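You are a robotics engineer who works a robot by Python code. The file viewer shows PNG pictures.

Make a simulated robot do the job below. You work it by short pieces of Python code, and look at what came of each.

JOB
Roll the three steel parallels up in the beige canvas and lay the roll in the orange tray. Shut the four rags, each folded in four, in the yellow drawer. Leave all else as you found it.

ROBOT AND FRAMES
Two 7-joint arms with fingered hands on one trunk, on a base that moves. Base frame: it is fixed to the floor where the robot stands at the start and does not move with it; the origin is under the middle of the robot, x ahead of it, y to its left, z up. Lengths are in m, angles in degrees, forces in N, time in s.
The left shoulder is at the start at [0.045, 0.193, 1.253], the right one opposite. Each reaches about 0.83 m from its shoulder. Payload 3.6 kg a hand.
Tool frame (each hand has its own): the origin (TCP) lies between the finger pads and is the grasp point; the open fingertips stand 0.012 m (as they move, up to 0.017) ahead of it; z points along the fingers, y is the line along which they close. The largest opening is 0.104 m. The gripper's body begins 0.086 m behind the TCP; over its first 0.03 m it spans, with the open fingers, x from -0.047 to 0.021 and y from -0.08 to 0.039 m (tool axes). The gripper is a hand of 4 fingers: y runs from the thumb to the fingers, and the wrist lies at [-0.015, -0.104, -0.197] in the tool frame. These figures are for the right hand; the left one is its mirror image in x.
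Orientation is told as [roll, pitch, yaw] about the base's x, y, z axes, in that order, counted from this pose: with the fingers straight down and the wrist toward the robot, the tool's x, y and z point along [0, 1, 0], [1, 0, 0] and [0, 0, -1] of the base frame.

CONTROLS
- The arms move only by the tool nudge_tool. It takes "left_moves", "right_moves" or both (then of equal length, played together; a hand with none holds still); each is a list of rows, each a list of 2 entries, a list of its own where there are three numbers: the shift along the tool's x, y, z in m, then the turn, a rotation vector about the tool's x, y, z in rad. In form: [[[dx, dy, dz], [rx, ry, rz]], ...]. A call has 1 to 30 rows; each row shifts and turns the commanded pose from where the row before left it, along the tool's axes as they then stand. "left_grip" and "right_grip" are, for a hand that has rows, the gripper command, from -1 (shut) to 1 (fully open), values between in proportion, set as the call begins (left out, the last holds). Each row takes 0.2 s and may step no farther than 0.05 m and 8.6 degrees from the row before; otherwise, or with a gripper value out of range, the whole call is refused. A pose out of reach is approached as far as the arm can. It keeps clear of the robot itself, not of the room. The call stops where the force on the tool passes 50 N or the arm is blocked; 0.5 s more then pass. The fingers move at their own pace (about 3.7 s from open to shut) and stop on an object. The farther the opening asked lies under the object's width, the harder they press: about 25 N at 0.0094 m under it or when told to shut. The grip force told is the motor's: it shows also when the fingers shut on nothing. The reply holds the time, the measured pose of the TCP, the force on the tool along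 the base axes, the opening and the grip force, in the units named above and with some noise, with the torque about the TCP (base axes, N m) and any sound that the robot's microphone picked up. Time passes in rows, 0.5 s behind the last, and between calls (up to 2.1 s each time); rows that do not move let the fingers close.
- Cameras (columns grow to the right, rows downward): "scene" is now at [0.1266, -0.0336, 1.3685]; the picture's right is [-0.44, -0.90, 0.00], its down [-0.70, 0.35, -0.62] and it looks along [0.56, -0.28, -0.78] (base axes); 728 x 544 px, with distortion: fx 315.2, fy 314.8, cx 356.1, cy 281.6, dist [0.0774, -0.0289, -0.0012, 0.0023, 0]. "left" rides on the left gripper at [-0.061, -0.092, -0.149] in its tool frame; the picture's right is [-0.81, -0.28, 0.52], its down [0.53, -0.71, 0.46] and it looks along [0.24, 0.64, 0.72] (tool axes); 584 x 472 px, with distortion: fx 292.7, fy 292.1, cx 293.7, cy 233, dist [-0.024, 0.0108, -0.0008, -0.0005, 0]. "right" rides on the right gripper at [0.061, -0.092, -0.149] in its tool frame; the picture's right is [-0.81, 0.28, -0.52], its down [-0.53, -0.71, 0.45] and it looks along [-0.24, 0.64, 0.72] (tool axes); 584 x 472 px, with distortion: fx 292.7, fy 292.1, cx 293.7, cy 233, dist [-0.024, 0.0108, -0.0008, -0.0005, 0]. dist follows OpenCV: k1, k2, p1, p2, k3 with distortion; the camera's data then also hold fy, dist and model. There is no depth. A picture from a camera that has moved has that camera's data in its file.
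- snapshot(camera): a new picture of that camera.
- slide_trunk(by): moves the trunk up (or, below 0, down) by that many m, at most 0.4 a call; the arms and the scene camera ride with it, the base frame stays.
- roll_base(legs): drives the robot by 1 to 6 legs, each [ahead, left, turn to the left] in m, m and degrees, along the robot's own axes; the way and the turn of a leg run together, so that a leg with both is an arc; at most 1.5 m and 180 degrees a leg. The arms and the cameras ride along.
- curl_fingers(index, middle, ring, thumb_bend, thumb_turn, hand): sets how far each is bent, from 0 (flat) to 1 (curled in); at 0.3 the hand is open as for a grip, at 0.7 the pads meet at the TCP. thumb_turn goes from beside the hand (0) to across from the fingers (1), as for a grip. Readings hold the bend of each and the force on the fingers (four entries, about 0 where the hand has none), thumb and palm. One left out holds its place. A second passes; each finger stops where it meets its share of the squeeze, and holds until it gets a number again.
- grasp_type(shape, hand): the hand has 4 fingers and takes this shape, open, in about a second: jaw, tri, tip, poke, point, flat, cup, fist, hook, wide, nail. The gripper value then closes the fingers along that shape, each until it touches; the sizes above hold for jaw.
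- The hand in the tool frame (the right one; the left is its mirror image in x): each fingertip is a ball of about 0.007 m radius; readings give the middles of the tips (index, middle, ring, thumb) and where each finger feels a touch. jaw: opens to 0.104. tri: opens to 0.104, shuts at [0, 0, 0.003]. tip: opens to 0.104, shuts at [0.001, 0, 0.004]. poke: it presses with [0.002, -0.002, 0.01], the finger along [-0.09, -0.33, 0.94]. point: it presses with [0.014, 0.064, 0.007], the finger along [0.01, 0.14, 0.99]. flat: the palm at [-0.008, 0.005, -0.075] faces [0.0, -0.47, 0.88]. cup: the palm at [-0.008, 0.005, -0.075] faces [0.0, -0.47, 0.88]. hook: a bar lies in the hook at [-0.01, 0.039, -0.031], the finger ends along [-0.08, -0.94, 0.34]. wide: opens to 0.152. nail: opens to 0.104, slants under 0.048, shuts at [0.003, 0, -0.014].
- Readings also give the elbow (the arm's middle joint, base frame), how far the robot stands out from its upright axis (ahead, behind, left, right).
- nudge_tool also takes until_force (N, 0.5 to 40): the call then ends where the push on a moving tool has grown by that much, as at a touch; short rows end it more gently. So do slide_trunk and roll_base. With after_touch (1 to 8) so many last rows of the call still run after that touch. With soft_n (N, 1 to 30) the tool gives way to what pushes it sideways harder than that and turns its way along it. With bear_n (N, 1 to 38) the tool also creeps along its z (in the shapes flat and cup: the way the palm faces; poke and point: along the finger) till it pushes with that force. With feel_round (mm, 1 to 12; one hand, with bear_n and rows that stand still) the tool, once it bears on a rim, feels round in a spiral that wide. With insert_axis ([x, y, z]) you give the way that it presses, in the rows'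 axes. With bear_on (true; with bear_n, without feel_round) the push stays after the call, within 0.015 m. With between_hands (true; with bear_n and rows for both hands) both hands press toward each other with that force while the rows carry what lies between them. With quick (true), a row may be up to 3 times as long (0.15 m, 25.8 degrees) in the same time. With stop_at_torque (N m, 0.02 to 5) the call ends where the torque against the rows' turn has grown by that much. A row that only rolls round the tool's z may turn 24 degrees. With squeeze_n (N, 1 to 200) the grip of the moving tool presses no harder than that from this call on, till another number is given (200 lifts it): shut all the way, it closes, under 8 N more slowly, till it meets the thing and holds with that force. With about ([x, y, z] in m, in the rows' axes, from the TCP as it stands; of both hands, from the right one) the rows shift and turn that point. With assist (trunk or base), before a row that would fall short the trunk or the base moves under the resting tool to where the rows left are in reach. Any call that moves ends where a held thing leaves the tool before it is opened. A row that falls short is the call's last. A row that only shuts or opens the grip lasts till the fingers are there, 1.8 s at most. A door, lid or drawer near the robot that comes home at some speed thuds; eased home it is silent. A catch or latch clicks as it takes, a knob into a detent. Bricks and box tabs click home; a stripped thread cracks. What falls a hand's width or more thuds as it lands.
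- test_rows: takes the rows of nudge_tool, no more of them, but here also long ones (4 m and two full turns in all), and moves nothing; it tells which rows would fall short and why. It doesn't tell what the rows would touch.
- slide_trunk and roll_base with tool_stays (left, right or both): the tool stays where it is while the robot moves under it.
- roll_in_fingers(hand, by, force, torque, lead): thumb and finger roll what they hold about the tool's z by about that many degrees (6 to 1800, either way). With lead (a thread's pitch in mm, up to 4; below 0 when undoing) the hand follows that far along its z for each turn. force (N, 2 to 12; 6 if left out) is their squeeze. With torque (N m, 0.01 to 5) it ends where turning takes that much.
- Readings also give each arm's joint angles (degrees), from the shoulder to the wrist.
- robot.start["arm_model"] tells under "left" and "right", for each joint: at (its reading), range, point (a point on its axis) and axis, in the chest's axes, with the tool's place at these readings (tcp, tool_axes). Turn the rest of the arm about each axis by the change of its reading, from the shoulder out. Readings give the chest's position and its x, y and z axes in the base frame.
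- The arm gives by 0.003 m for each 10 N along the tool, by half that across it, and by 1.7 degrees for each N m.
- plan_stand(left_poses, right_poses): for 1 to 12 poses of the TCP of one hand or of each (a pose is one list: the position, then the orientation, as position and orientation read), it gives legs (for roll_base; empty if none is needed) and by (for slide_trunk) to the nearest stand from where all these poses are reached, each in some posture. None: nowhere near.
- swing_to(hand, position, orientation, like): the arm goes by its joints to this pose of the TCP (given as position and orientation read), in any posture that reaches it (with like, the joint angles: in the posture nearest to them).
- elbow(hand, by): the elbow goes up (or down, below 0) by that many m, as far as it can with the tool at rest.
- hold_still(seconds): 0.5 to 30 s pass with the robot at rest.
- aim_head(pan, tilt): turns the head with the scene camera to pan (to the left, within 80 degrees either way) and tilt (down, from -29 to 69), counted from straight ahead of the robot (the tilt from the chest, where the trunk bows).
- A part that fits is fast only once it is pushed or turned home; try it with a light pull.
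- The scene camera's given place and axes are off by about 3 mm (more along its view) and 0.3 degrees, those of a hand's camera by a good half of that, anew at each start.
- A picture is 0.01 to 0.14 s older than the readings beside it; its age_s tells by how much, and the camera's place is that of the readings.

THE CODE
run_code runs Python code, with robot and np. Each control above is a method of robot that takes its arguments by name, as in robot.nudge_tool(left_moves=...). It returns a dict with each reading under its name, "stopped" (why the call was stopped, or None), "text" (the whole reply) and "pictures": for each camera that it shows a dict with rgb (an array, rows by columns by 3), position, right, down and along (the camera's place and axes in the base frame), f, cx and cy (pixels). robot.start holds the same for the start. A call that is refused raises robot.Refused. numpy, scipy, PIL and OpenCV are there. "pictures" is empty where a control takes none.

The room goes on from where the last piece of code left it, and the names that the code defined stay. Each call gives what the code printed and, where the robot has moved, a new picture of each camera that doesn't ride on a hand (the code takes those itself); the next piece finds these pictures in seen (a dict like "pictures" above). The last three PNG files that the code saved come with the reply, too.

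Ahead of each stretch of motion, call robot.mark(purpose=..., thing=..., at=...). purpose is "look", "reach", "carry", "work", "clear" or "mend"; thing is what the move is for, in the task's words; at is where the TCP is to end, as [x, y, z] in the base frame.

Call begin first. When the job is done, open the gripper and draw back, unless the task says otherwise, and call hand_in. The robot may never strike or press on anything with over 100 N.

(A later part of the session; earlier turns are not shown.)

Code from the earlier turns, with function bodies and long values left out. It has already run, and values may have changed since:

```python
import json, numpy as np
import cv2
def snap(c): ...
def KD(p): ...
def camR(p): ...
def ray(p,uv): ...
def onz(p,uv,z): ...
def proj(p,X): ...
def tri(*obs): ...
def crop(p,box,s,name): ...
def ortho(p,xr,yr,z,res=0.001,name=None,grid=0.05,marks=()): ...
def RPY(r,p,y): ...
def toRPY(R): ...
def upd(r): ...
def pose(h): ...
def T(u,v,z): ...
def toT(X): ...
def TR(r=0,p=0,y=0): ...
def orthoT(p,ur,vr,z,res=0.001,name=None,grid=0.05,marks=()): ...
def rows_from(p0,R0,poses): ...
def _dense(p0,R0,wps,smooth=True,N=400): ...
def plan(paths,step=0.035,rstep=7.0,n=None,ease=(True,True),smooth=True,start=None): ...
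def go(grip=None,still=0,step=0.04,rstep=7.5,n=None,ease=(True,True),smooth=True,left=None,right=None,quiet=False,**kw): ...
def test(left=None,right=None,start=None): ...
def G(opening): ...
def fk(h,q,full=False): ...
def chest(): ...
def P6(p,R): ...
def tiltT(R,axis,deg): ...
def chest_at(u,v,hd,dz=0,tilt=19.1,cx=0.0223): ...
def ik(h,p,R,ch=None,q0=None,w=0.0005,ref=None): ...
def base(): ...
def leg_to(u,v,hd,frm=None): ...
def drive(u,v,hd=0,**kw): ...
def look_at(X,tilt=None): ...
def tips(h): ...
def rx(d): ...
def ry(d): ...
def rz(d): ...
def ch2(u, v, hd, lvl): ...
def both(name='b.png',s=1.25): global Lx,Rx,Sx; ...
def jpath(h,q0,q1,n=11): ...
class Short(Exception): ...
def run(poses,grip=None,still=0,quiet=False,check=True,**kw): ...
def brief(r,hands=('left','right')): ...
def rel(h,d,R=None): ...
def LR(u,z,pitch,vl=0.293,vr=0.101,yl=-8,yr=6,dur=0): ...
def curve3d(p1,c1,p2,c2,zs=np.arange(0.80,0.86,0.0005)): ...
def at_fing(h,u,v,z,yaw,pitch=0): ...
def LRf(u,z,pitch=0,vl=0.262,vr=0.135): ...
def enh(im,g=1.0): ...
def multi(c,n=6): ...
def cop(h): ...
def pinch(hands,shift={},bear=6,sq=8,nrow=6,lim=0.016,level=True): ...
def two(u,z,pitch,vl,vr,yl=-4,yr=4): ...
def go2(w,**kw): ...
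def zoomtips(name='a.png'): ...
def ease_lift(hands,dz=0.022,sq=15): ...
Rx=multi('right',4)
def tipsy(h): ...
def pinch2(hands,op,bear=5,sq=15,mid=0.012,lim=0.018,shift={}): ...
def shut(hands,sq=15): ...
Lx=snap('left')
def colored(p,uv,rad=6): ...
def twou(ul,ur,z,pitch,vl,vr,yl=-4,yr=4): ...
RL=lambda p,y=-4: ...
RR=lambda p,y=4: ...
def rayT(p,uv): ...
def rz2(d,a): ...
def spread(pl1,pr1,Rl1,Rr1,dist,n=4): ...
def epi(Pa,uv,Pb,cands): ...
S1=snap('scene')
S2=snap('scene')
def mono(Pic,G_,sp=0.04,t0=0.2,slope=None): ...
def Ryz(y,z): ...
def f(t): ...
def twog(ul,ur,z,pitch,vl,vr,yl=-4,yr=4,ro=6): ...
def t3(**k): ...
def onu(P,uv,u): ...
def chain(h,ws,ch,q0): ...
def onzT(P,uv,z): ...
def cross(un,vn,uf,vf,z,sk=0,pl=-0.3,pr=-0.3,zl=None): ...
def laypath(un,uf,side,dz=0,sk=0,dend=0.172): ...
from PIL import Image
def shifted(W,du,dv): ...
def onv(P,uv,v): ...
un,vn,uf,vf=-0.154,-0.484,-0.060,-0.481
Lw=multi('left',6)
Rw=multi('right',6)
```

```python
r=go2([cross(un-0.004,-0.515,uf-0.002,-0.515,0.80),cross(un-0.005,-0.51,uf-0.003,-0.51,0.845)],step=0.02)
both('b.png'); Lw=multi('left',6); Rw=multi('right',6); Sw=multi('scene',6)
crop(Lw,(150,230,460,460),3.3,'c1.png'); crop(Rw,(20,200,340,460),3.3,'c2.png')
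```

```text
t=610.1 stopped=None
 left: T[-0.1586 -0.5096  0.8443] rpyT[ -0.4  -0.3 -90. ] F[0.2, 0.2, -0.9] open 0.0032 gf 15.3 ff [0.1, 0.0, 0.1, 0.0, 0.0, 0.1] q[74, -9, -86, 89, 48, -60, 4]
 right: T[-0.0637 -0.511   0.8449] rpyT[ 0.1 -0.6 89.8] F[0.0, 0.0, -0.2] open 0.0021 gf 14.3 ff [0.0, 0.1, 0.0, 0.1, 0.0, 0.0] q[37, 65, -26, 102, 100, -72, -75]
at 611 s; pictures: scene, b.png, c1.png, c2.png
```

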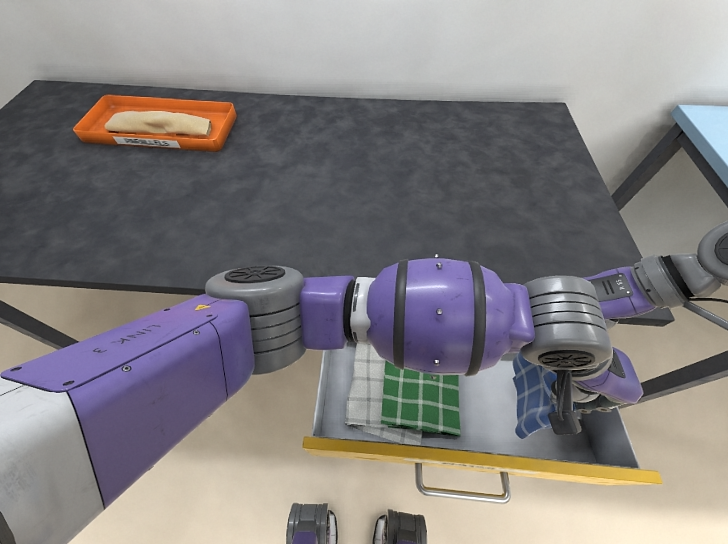

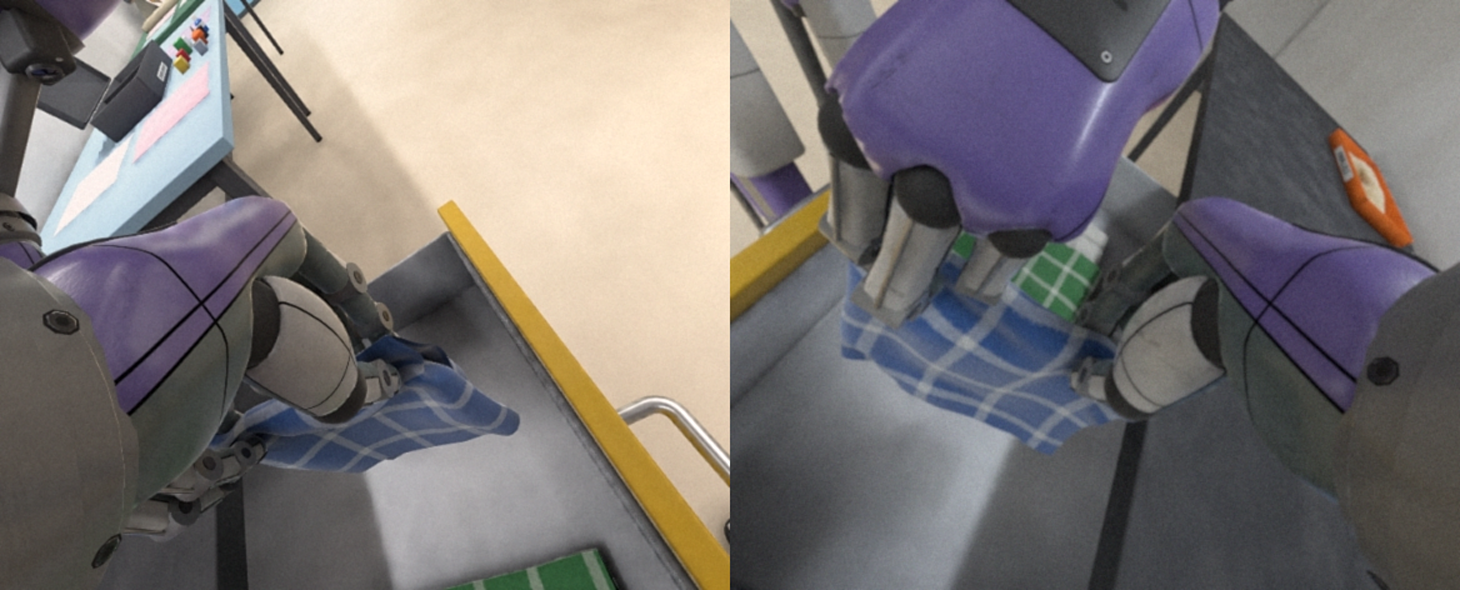

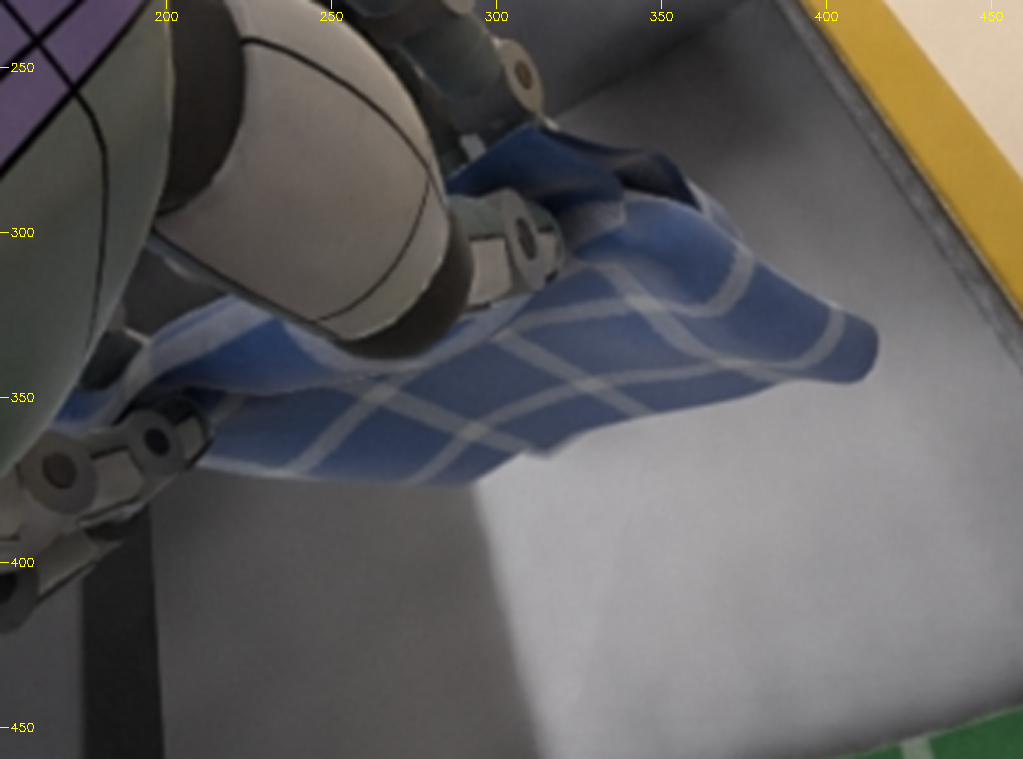

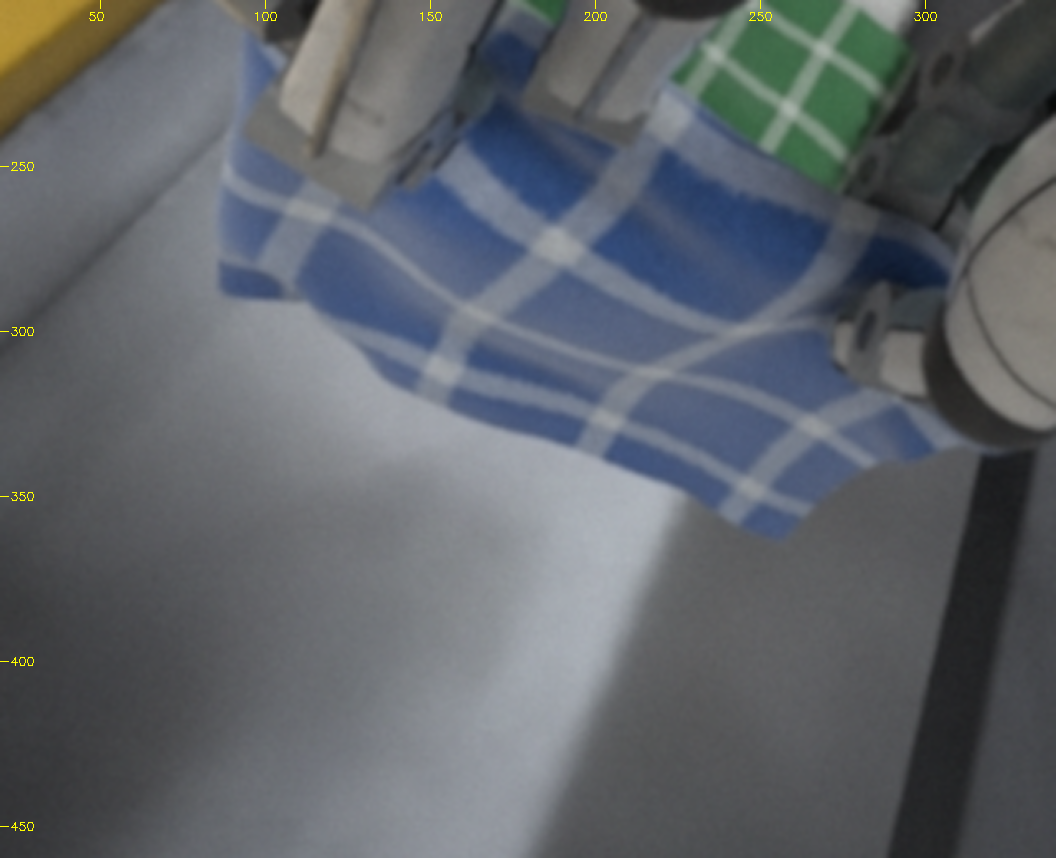

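```python
crop(Sw,(495,345,600,450),9,'c3.png')
orthoT(Sw,(-0.26,0.02),(-0.48,-0.14),0.662,0.0004,'o.png')
for z in(0.695,0.71):
    print(z,'L',[onzT(Lw,p,z) for p in[(293,376),(315,368),(345,355),(385,345),(412,342)]],'\n   R',[onzT(Rw,p,z) for p in[(257,362),(195,337),(146,320),(110,290),(87,288)]])
```

```text
0.695 L [array([-0.059 , -0.5123,  0.695 ]), array([-0.0868, -0.5095,  0.695 ]), array([-0.1231, -0.5077,  0.695 ]), array([-0.1647, -0.4992,  0.695 ]), array([-0.1888, -0.491 ,  0.695 ])] 
   R [array([-0.0107, -0.5135,  0.695 ]), array([-0.0799, -0.5185,  0.695 ]), array([-0.1271, -0.5243,  0.695 ]), array([-0.168 , -0.5151,  0.695 ]), array([-0.184 , -0.5223,  0.695 ])]
0.71 L [array([-0.0671, -0.5076,  0.71  ]), array([-0.0935, -0.5049,  0.71  ]), array([-0.128 , -0.5032,  0.71  ]), array([-0.1675, -0.4951,  0.71  ]), array([-0.1904, -0.4874,  0.71  ])] 
   R [array([-0.0165, -0.5181,  0.71  ]), array([-0.0822, -0.5228,  0.71  ]), array([-0.127 , -0.5284,  0.71  ]), array([-0.1658, -0.5196,  0.71  ]), array([-0.181 , -0.5264,  0.71  ])]
at 611 s; pictures: c3.png, o.png
```

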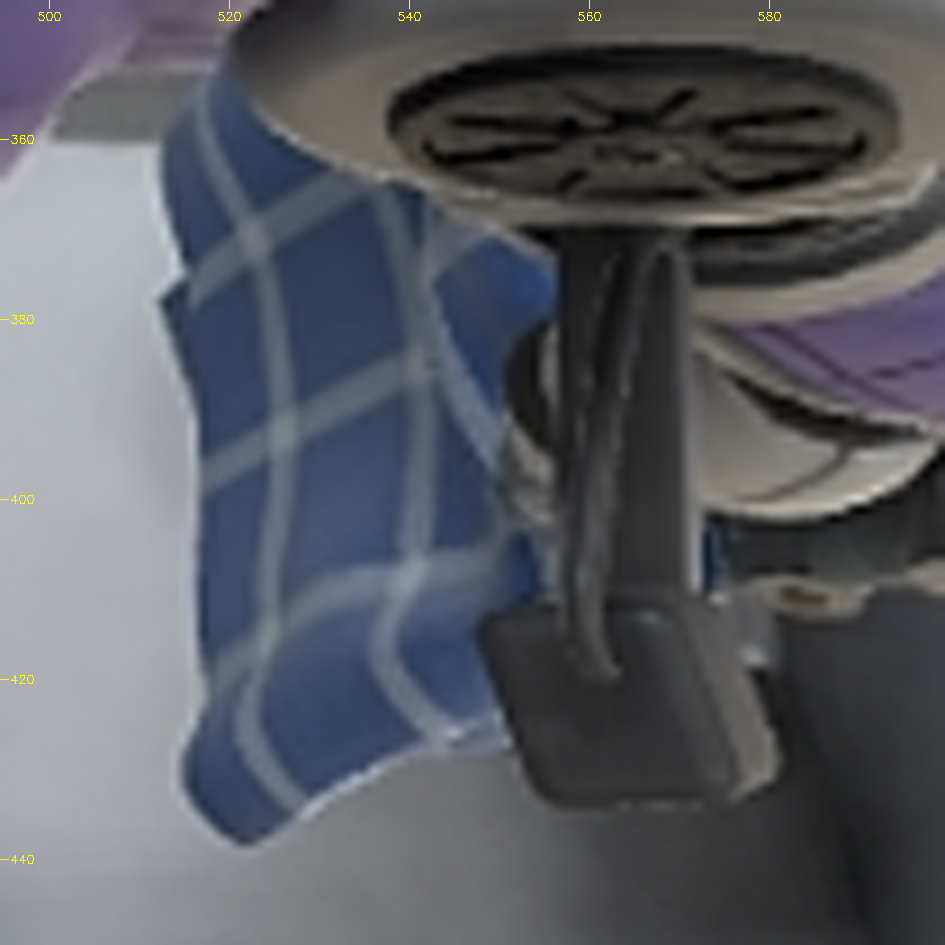

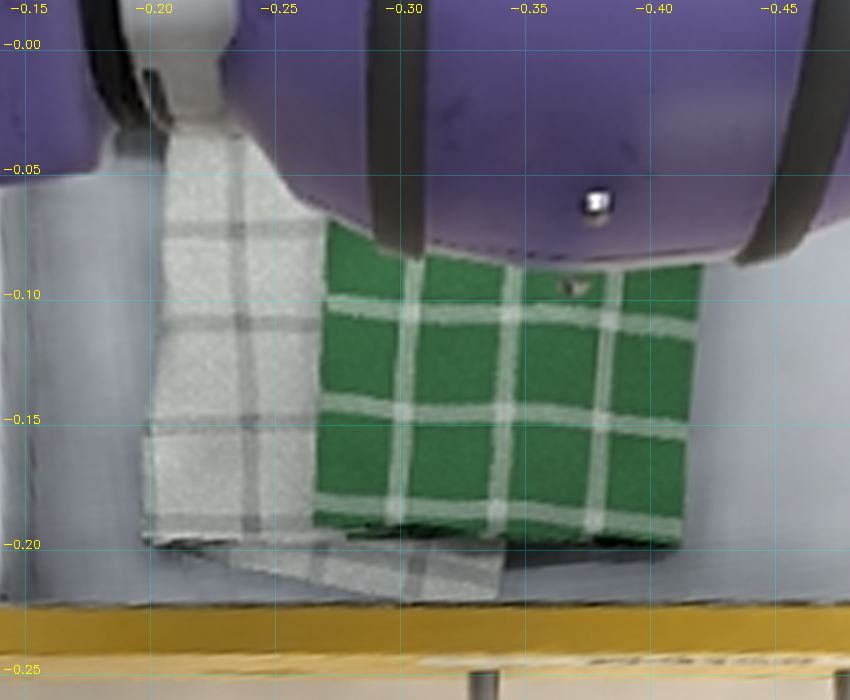

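```python
un,uf=-0.162,-0.064
robot.mark(purpose='mend',thing='blue rag',at=[float(x) for x in T(un,-0.275,0.694)])
r=go2([cross(un,v,uf,v,z) for v,z in[(-0.485,0.82),(-0.45,0.80),(-0.41,0.788),(-0.36,0.772)]],step=0.014)
both('b.png')
```

```text
t=614.5 stopped=None
 left: T[-0.1618 -0.3601  0.7728] rpyT[  0.1  -0.3 -90. ] F[0.5, 0.1, -0.6] open 0.0032 gf 14.8 ff [0.1, 0.0, 0.1, 0.0, 0.0, 0.1] q[68, 18, -91, 108, 44, -52, -1]
 right: T[-0.0626 -0.3593  0.7722] rpyT[-0.5 -0.1 89.8] F[-0.3, 0.3, -0.4] open 0.0021 gf 15.0 ff [0.0, 0.1, 0.1, 0.0, 0.0, 0.0] q[42, 44, -40, 104, 75, -67, -58]
at 615 s; pictures: scene, b.png
```

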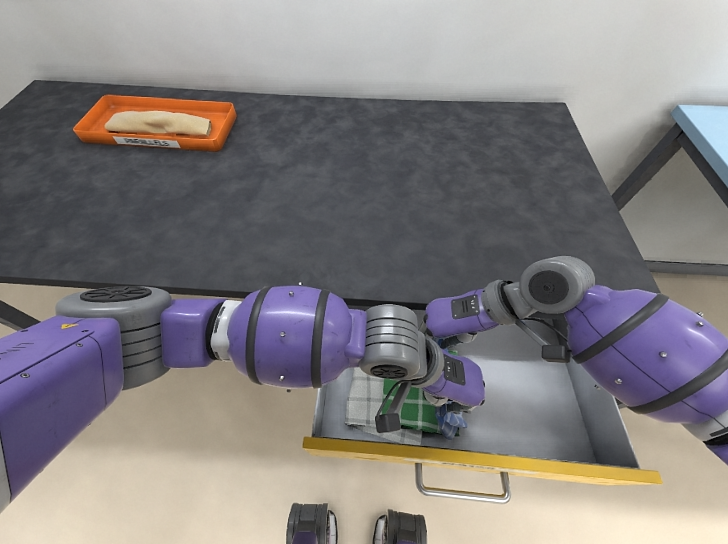

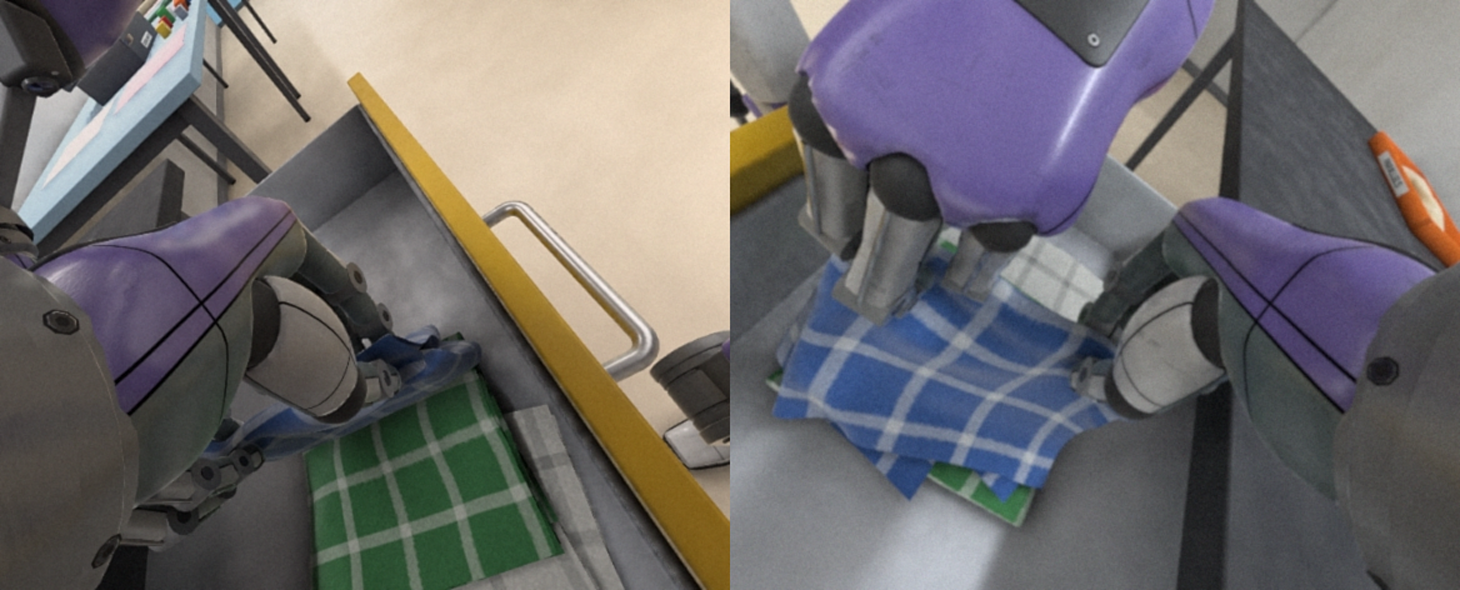

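```python
Rw=multi('right',6); Lw=multi('left',6); Sw=multi('scene',6)
crop(Rw,(10,230,320,440),3.5,'c2.png'); crop(Lw,(180,240,420,400),4.5,'c1.png')
orthoT(Rw,(-0.23,0.02),(-0.50,-0.25),0.662,0.0003,'o.png')
```

```text
at 615 s; pictures: c2.png, c1.png, o.png
```

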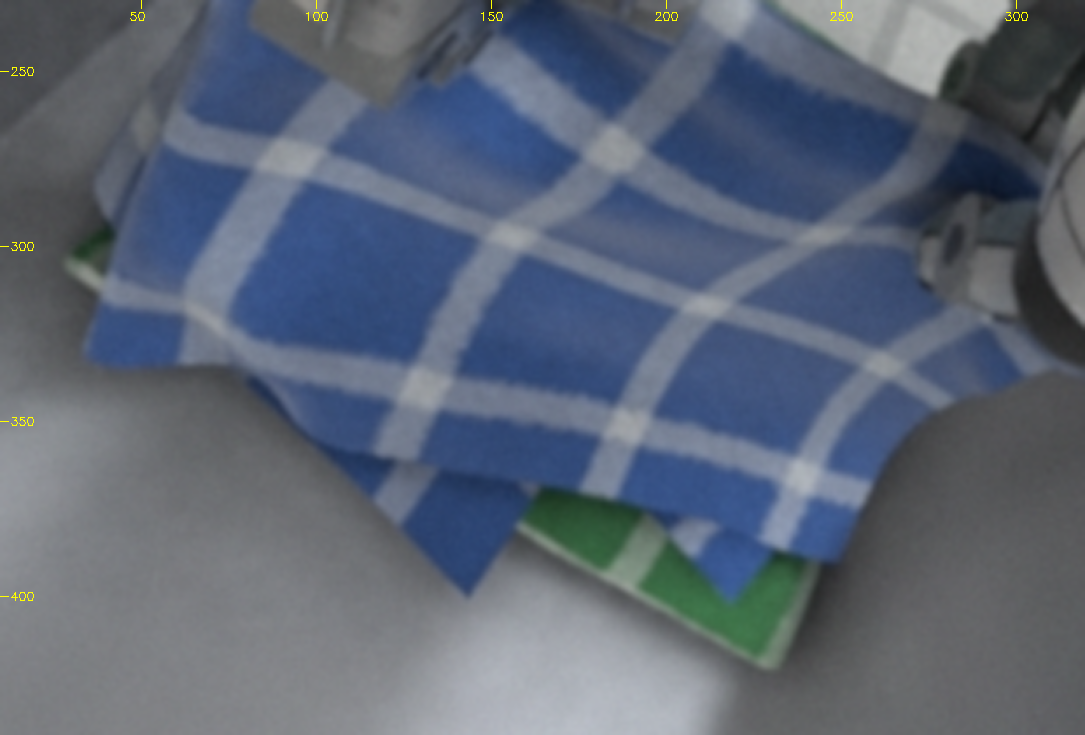

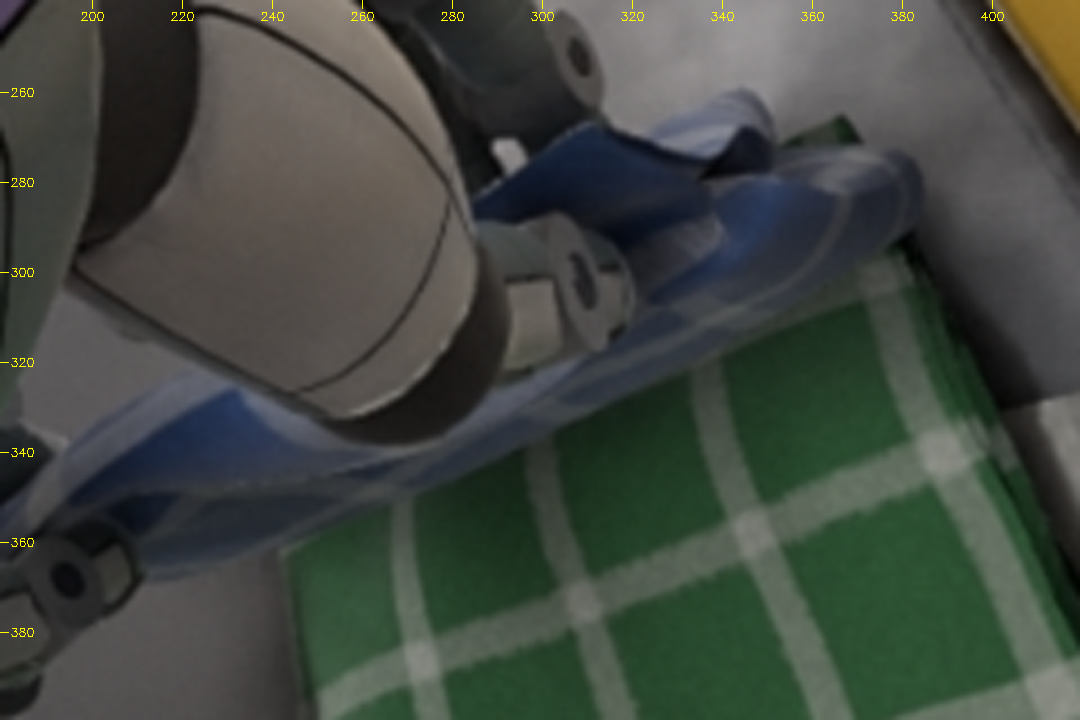

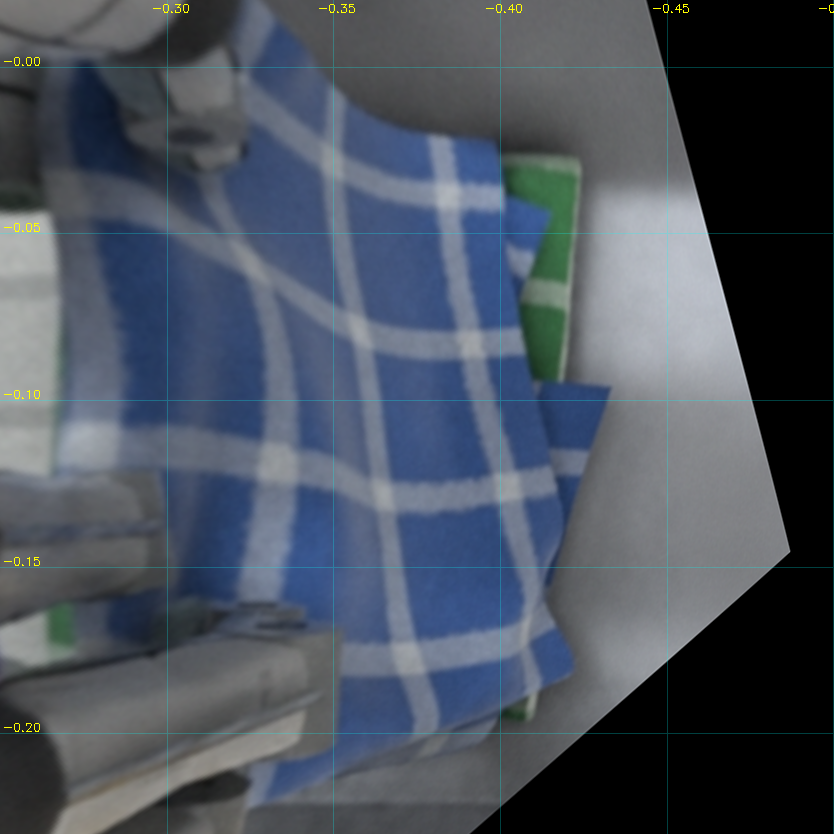

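```python
P0=robot.start['pictures']['scene']
Image.fromarray(P0['rgb']).save('s0.png')
import os,time
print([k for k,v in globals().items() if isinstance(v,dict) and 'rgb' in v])
print(sorted([(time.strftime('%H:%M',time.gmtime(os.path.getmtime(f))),f) for f in os.listdir('.') if f.endswith('.png')]))
```

```text
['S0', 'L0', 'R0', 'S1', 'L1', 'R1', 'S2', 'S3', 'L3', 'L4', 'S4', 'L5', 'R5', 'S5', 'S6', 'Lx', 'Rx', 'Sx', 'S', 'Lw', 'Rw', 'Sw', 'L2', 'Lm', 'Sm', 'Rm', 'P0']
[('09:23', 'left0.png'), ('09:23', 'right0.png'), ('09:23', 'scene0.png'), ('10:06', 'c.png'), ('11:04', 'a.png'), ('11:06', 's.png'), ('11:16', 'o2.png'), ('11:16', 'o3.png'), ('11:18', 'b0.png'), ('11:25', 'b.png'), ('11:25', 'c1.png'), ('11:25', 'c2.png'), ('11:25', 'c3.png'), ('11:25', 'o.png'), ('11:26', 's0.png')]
at 615 s; pictures: s0.png
```

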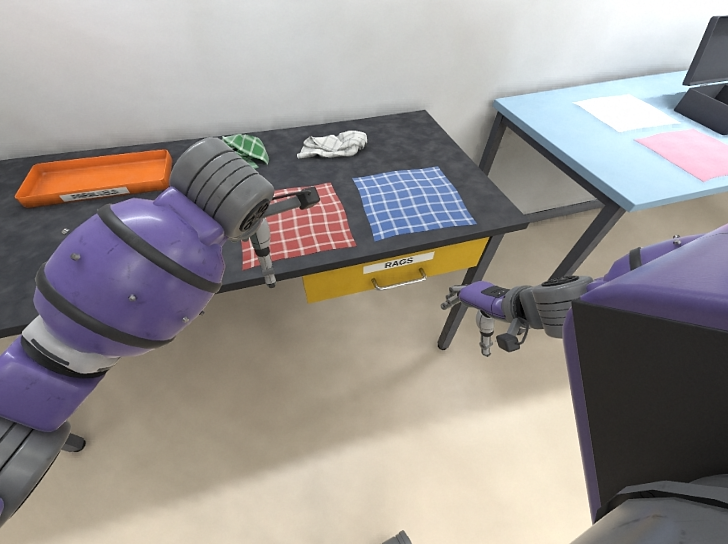

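```python
orthoT(P0,(-0.02,0.38),(-0.75,-0.30),0.802,0.0005,'o.png')
for n in('S0','S1','S2','S3','S4','S5','S6','S'):
    p=globals()[n]; print(n,toT(p['position']).round(2), p.get('time'))
Image.fromarray(np.vstack([np.hstack([cv2.resize(globals()[n]['rgb'],None,fx=.5,fy=.5) for n in ns]) for ns in (('S0','S1','S2','S3'),('S4','S5','S6','S'))])).save('c1.png')
```

```text
S0 [-0.51 -0.13  1.37] None
S1 [-0.03 -0.04  1.35] None
S2 [-0.03 -0.04  1.35] None
S3 [-0.08  0.5   1.36] None
S4 [-0.08  0.5   1.36] None
S5 [-0.03  0.48  1.23] None
S6 [-0.1   0.19  1.35] None
S [-0.26  0.22  1.32] None
at 615 s; pictures: o.png, c1.png
```

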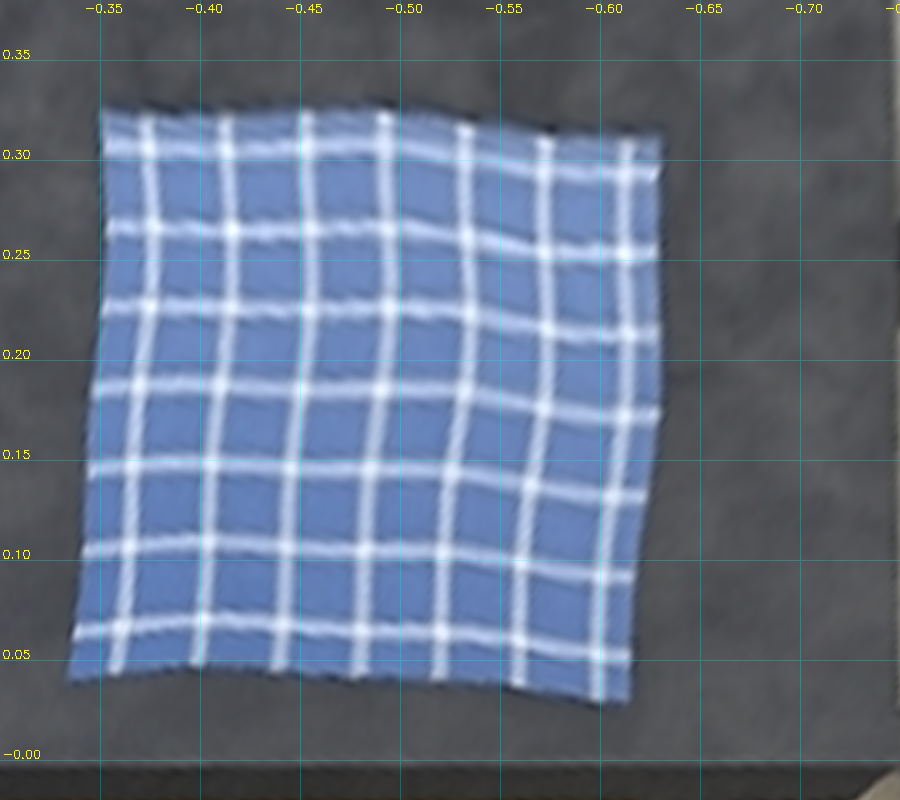

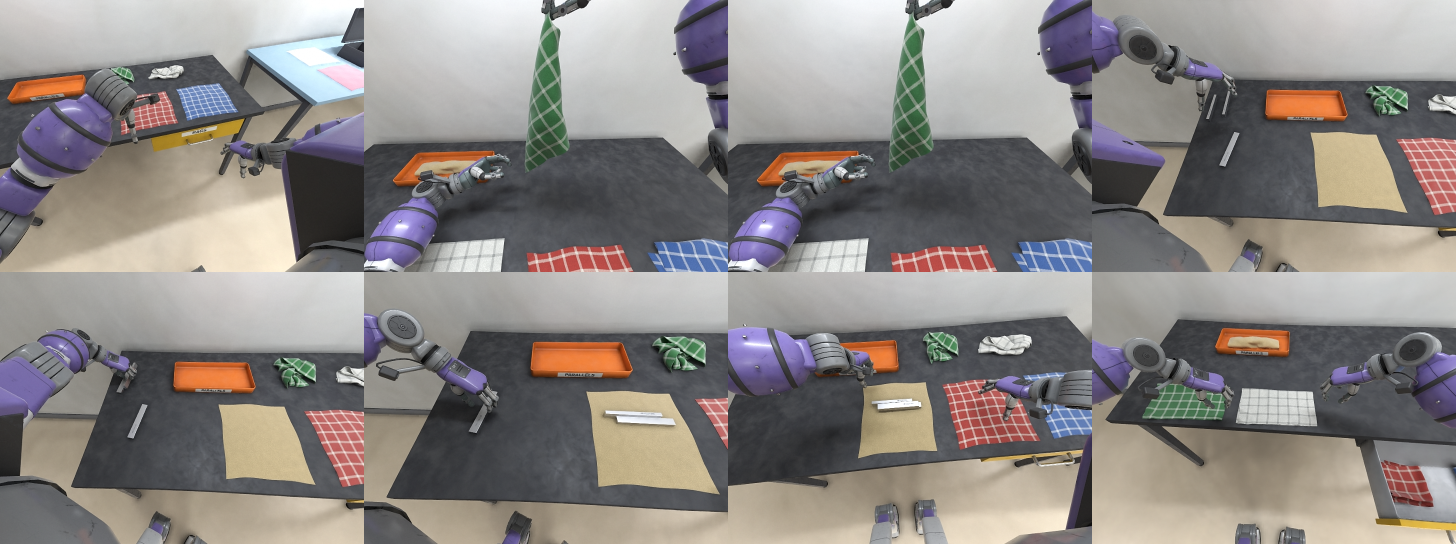

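```python
crop(S1,(560,460,728,544),6,'c1.png'); crop(S2,(320,470,560,544),4.5,'c2.png')
orthoT(S1,(0.05,0.33),(-0.66,0.02),0.803,0.0006,'o.png')
```

```text
at 615 s; pictures: c1.png, c2.png, o.png
```

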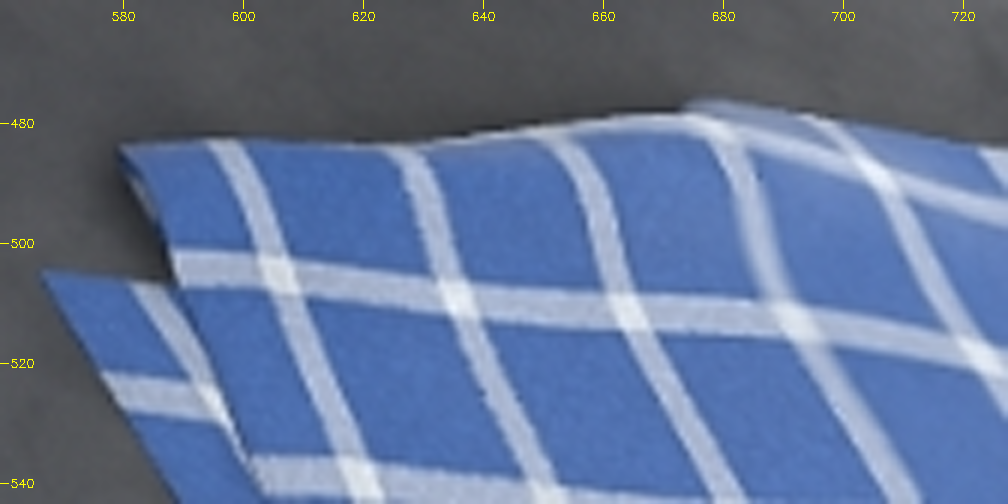

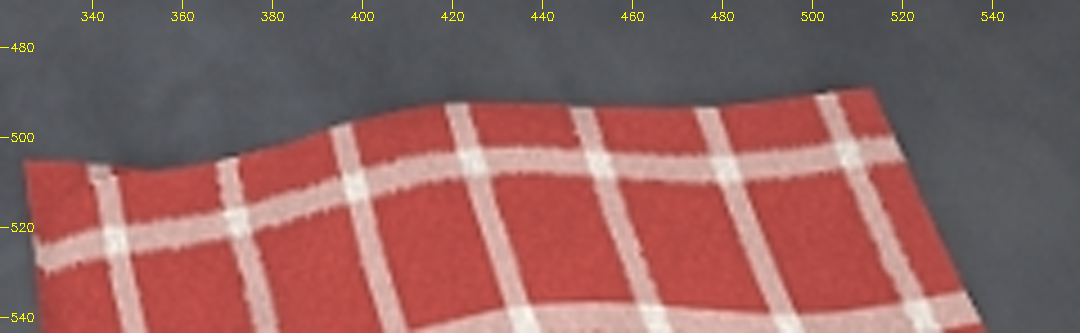

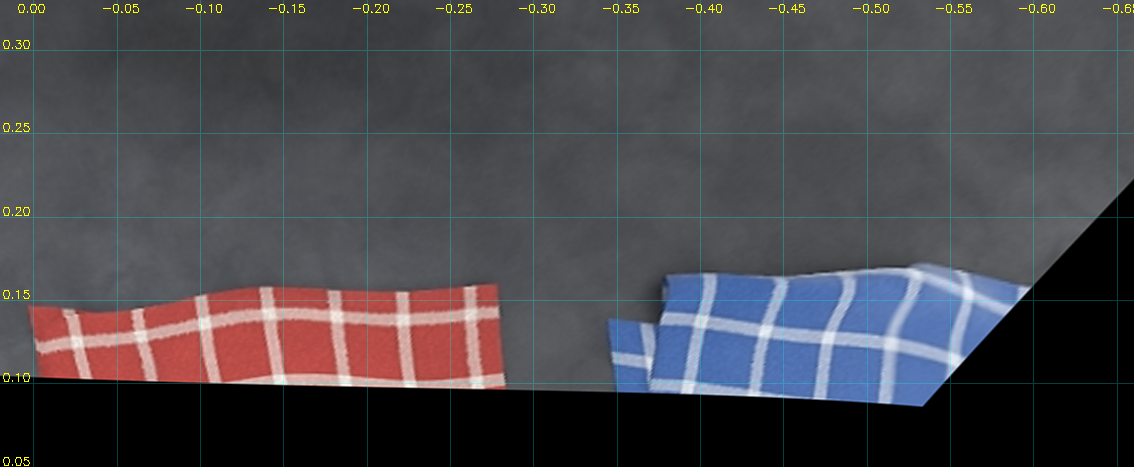

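```python
import types
fs={k:v for k,v in globals().items() if isinstance(v,types.FunctionType)}
import linecache
ks=[k for k in linecache.cache if not k.startswith('/')]
print(len(ks),ks[:3],ks[-3:])
print(fs['cross'].__code__.co_filename, fs['go'].__code__.co_filename)
```

```text
244 ['code0', 'code1', 'code2'] ['code241', 'code242', 'code243']
code180 code5
at 615 s; pictures: none, as the robot has not moved
```

```python
robot.mark(purpose='mend',thing='blue rag',at=[float(x) for x in T(0.14,0.19,0.99)])
W=[cross(un,-0.378,uf,-0.378,0.825),cross(-0.15,-0.36,-0.052,-0.36,0.90),cross(-0.08,-0.30,0.018,-0.30,0.975),cross(0.03,-0.245,0.127,-0.245,0.985)]
r=go2(W,step=0.032)
Sw=multi('scene',6)
orthoT(Sw,(-0.26,0.02),(-0.50,-0.14),0.662,0.0004,'o.png')
r=drive(-0.41,0.20,0)
both('b.png')
```

```text
t=617.6 stopped=None
 left: T[ 0.0299 -0.246   0.9869] rpyT[  0.4  -0.3 -90.1] F[0.2, 0.3, -0.8] open 0.0032 gf 14.8 ff [0.0, 0.0, 0.0, 0.1, 0.1, 0.1] q[93, 30, -66, 98, 90, -71, -29]
 right: T[ 0.1274 -0.2452  0.9842] rpyT[ 0.2 -0.5 89.9] F[-0.2, 0.4, -0.1] open 0.0021 gf 15.3 ff [0.1, 0.1, 0.0, 0.1, 0.0, 0.0] q[88, 16, -45, 68, 80, -88, -51]
t=622.5 stopped=None
 left: T[0.0562 0.1807 0.9867] rpyT[  0.4  -0.3 -90.1] F[0.1, 0.4, -0.9] open 0.0032 gf 14.9 ff [0.1, 0.1, 0.1, 0.0, 0.1, 0.0] q[93, 30, -66, 98, 90, -71, -29]
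 right: T[0.1537 0.1817 0.9842] rpyT[ 0.1 -0.4 89.9] F[-0.1, 0.3, -0.3] open 0.0021 gf 14.5 ff [0.0, 0.0, 0.0, 0.0, 0.0, 0.0] q[88, 16, -45, 68, 80, -88, -50]
base [-0.415  0.194  0.14 ] out [0.63, 0.26, 0.4, 0.34]
at 623 s; pictures: scene, o.png, b.png
```

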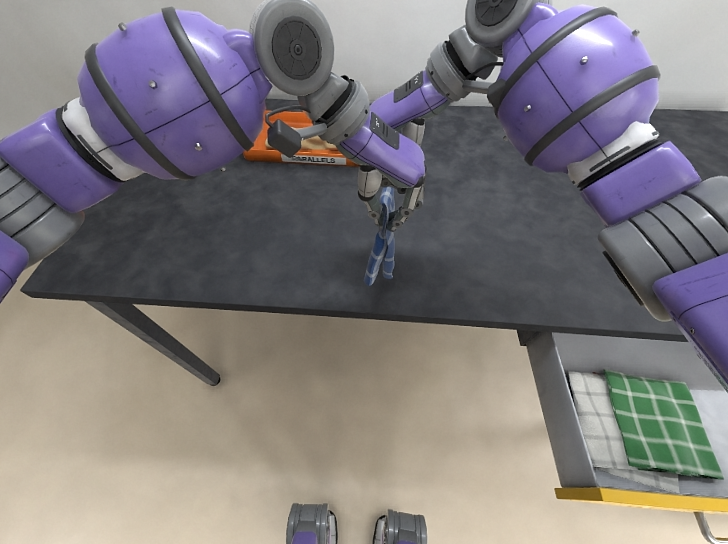

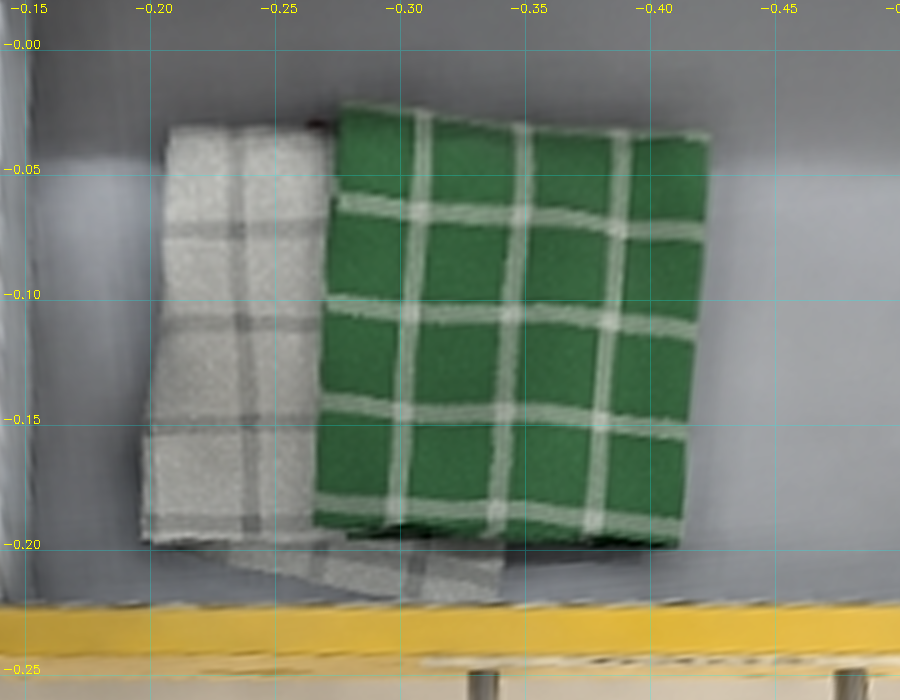

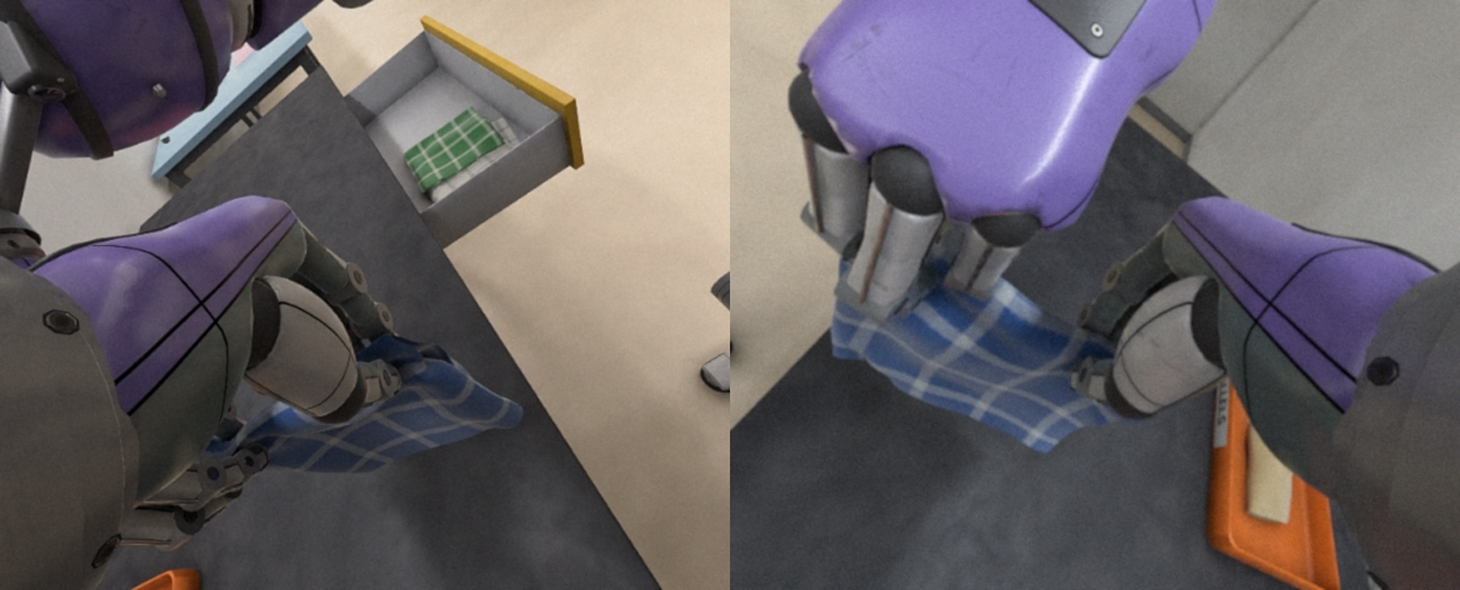

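```python
wr=[(T(0.158,0.175,1.04),TR(0,0,70)@rx(-12)),(T(0.165,0.16,1.12),TR(0,0,38)@rx(-28)),(T(0.17,0.15,1.18),TR(0,0,8)@rx(-40))]
wl=[(T(0.035,0.23,1.0),TR(0,0,-72)@rx(-4)@ry(-4)),(T(0.06,0.31,0.985),TR(0,0,-38)@rx(-4)@ry(-25)),(T(0.13,0.35,0.965),TR(0,0,-4)@ry(-58))]
print(chain('left',wl,None,None)); print(chain('right',wr,None,None)); test(left=wl,right=wr)
```

```text
[([88, 43, -62, 112, 87, -66, -10], 0.0, 0.0), ([76, 57, -53, 109, 91, -56, 9], 0.0, 0.0), ([60, 57, -44, 95, 107, -35, 20], 0.0, 0.0)]
[([82, 23, -36, 86, 76, -79, -28], 0.0, 0.0), ([74, 26, -28, 112, 46, -72, 11], 0.0, 0.0), ([76, 16, -34, 122, 5, -88, 35], 0.0, 0.0)]
every row is in reach
at 623 s; pictures: scene
```

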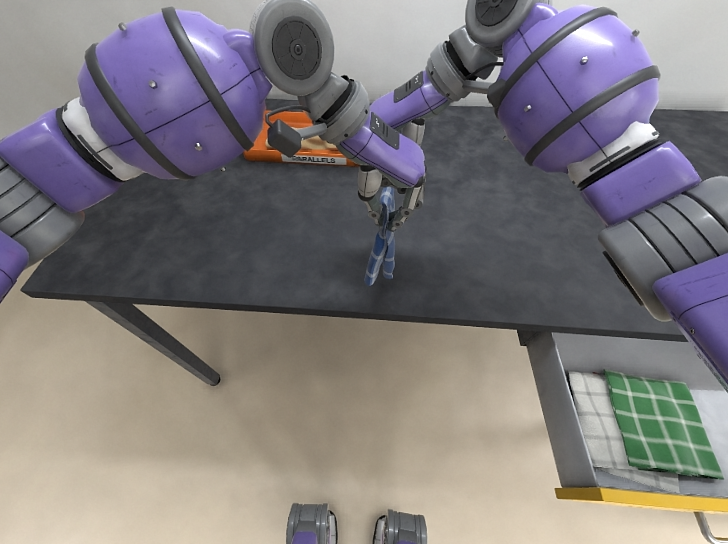

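```python
robot.mark(purpose='mend',thing='blue rag',at=[float(x) for x in T(0.17,0.15,1.18)])
r=go(left=[(T(0.052,0.184,0.992),TR(0,0,-89)@rx(-0.3))],n=4,grip={'left':G(0.045)})
wr[-1]=(T(0.17,0.15,1.18),TR(0,0,8)@rx(-44))
r=go(left=wl,right=wr,step=0.035,rstep=6.5,still=2)
both('b.png'); Sw=multi('scene',4); Lw=multi('left',4)
crop(Sw,(300,60,520,340),4,'s.png')
```

```text
t=624.5 stopped=None
 left: T[0.0527 0.1838 0.9916] rpyT[ -0.1  -0.3 -89.1] F[0.5, 0.3, -0.7] open 0.0434 gf 0.1 ff [0.0, 0.1, 0.0, 0.0, 0.0, 0.0] q[93, 31, -66, 99, 90, -72, -27]
t=628.9 stopped=None
 left: T[0.1299 0.3494 0.9657] rpyT[-58.1  -0.3  -4. ] F[-0.1, 0.9, -0.6] open 0.0434 gf 0.1 ff [0.0, 0.0, 0.1, 0.0, 0.0, 0.1] q[63, 58, -49, 95, 110, -32, 18]
 right: T[0.1695 0.1504 1.1802] rpyT[  0.1 -43.8   7.9] F[-0.1, 0.2, -0.4] open 0.002 gf 14.8 ff [0.1, 0.0, 0.0, 0.0, 0.0, 0.0] q[74, 18, -36, 124, 1, -84, 38]
at 630 s; pictures: scene, b.png, s.png
```

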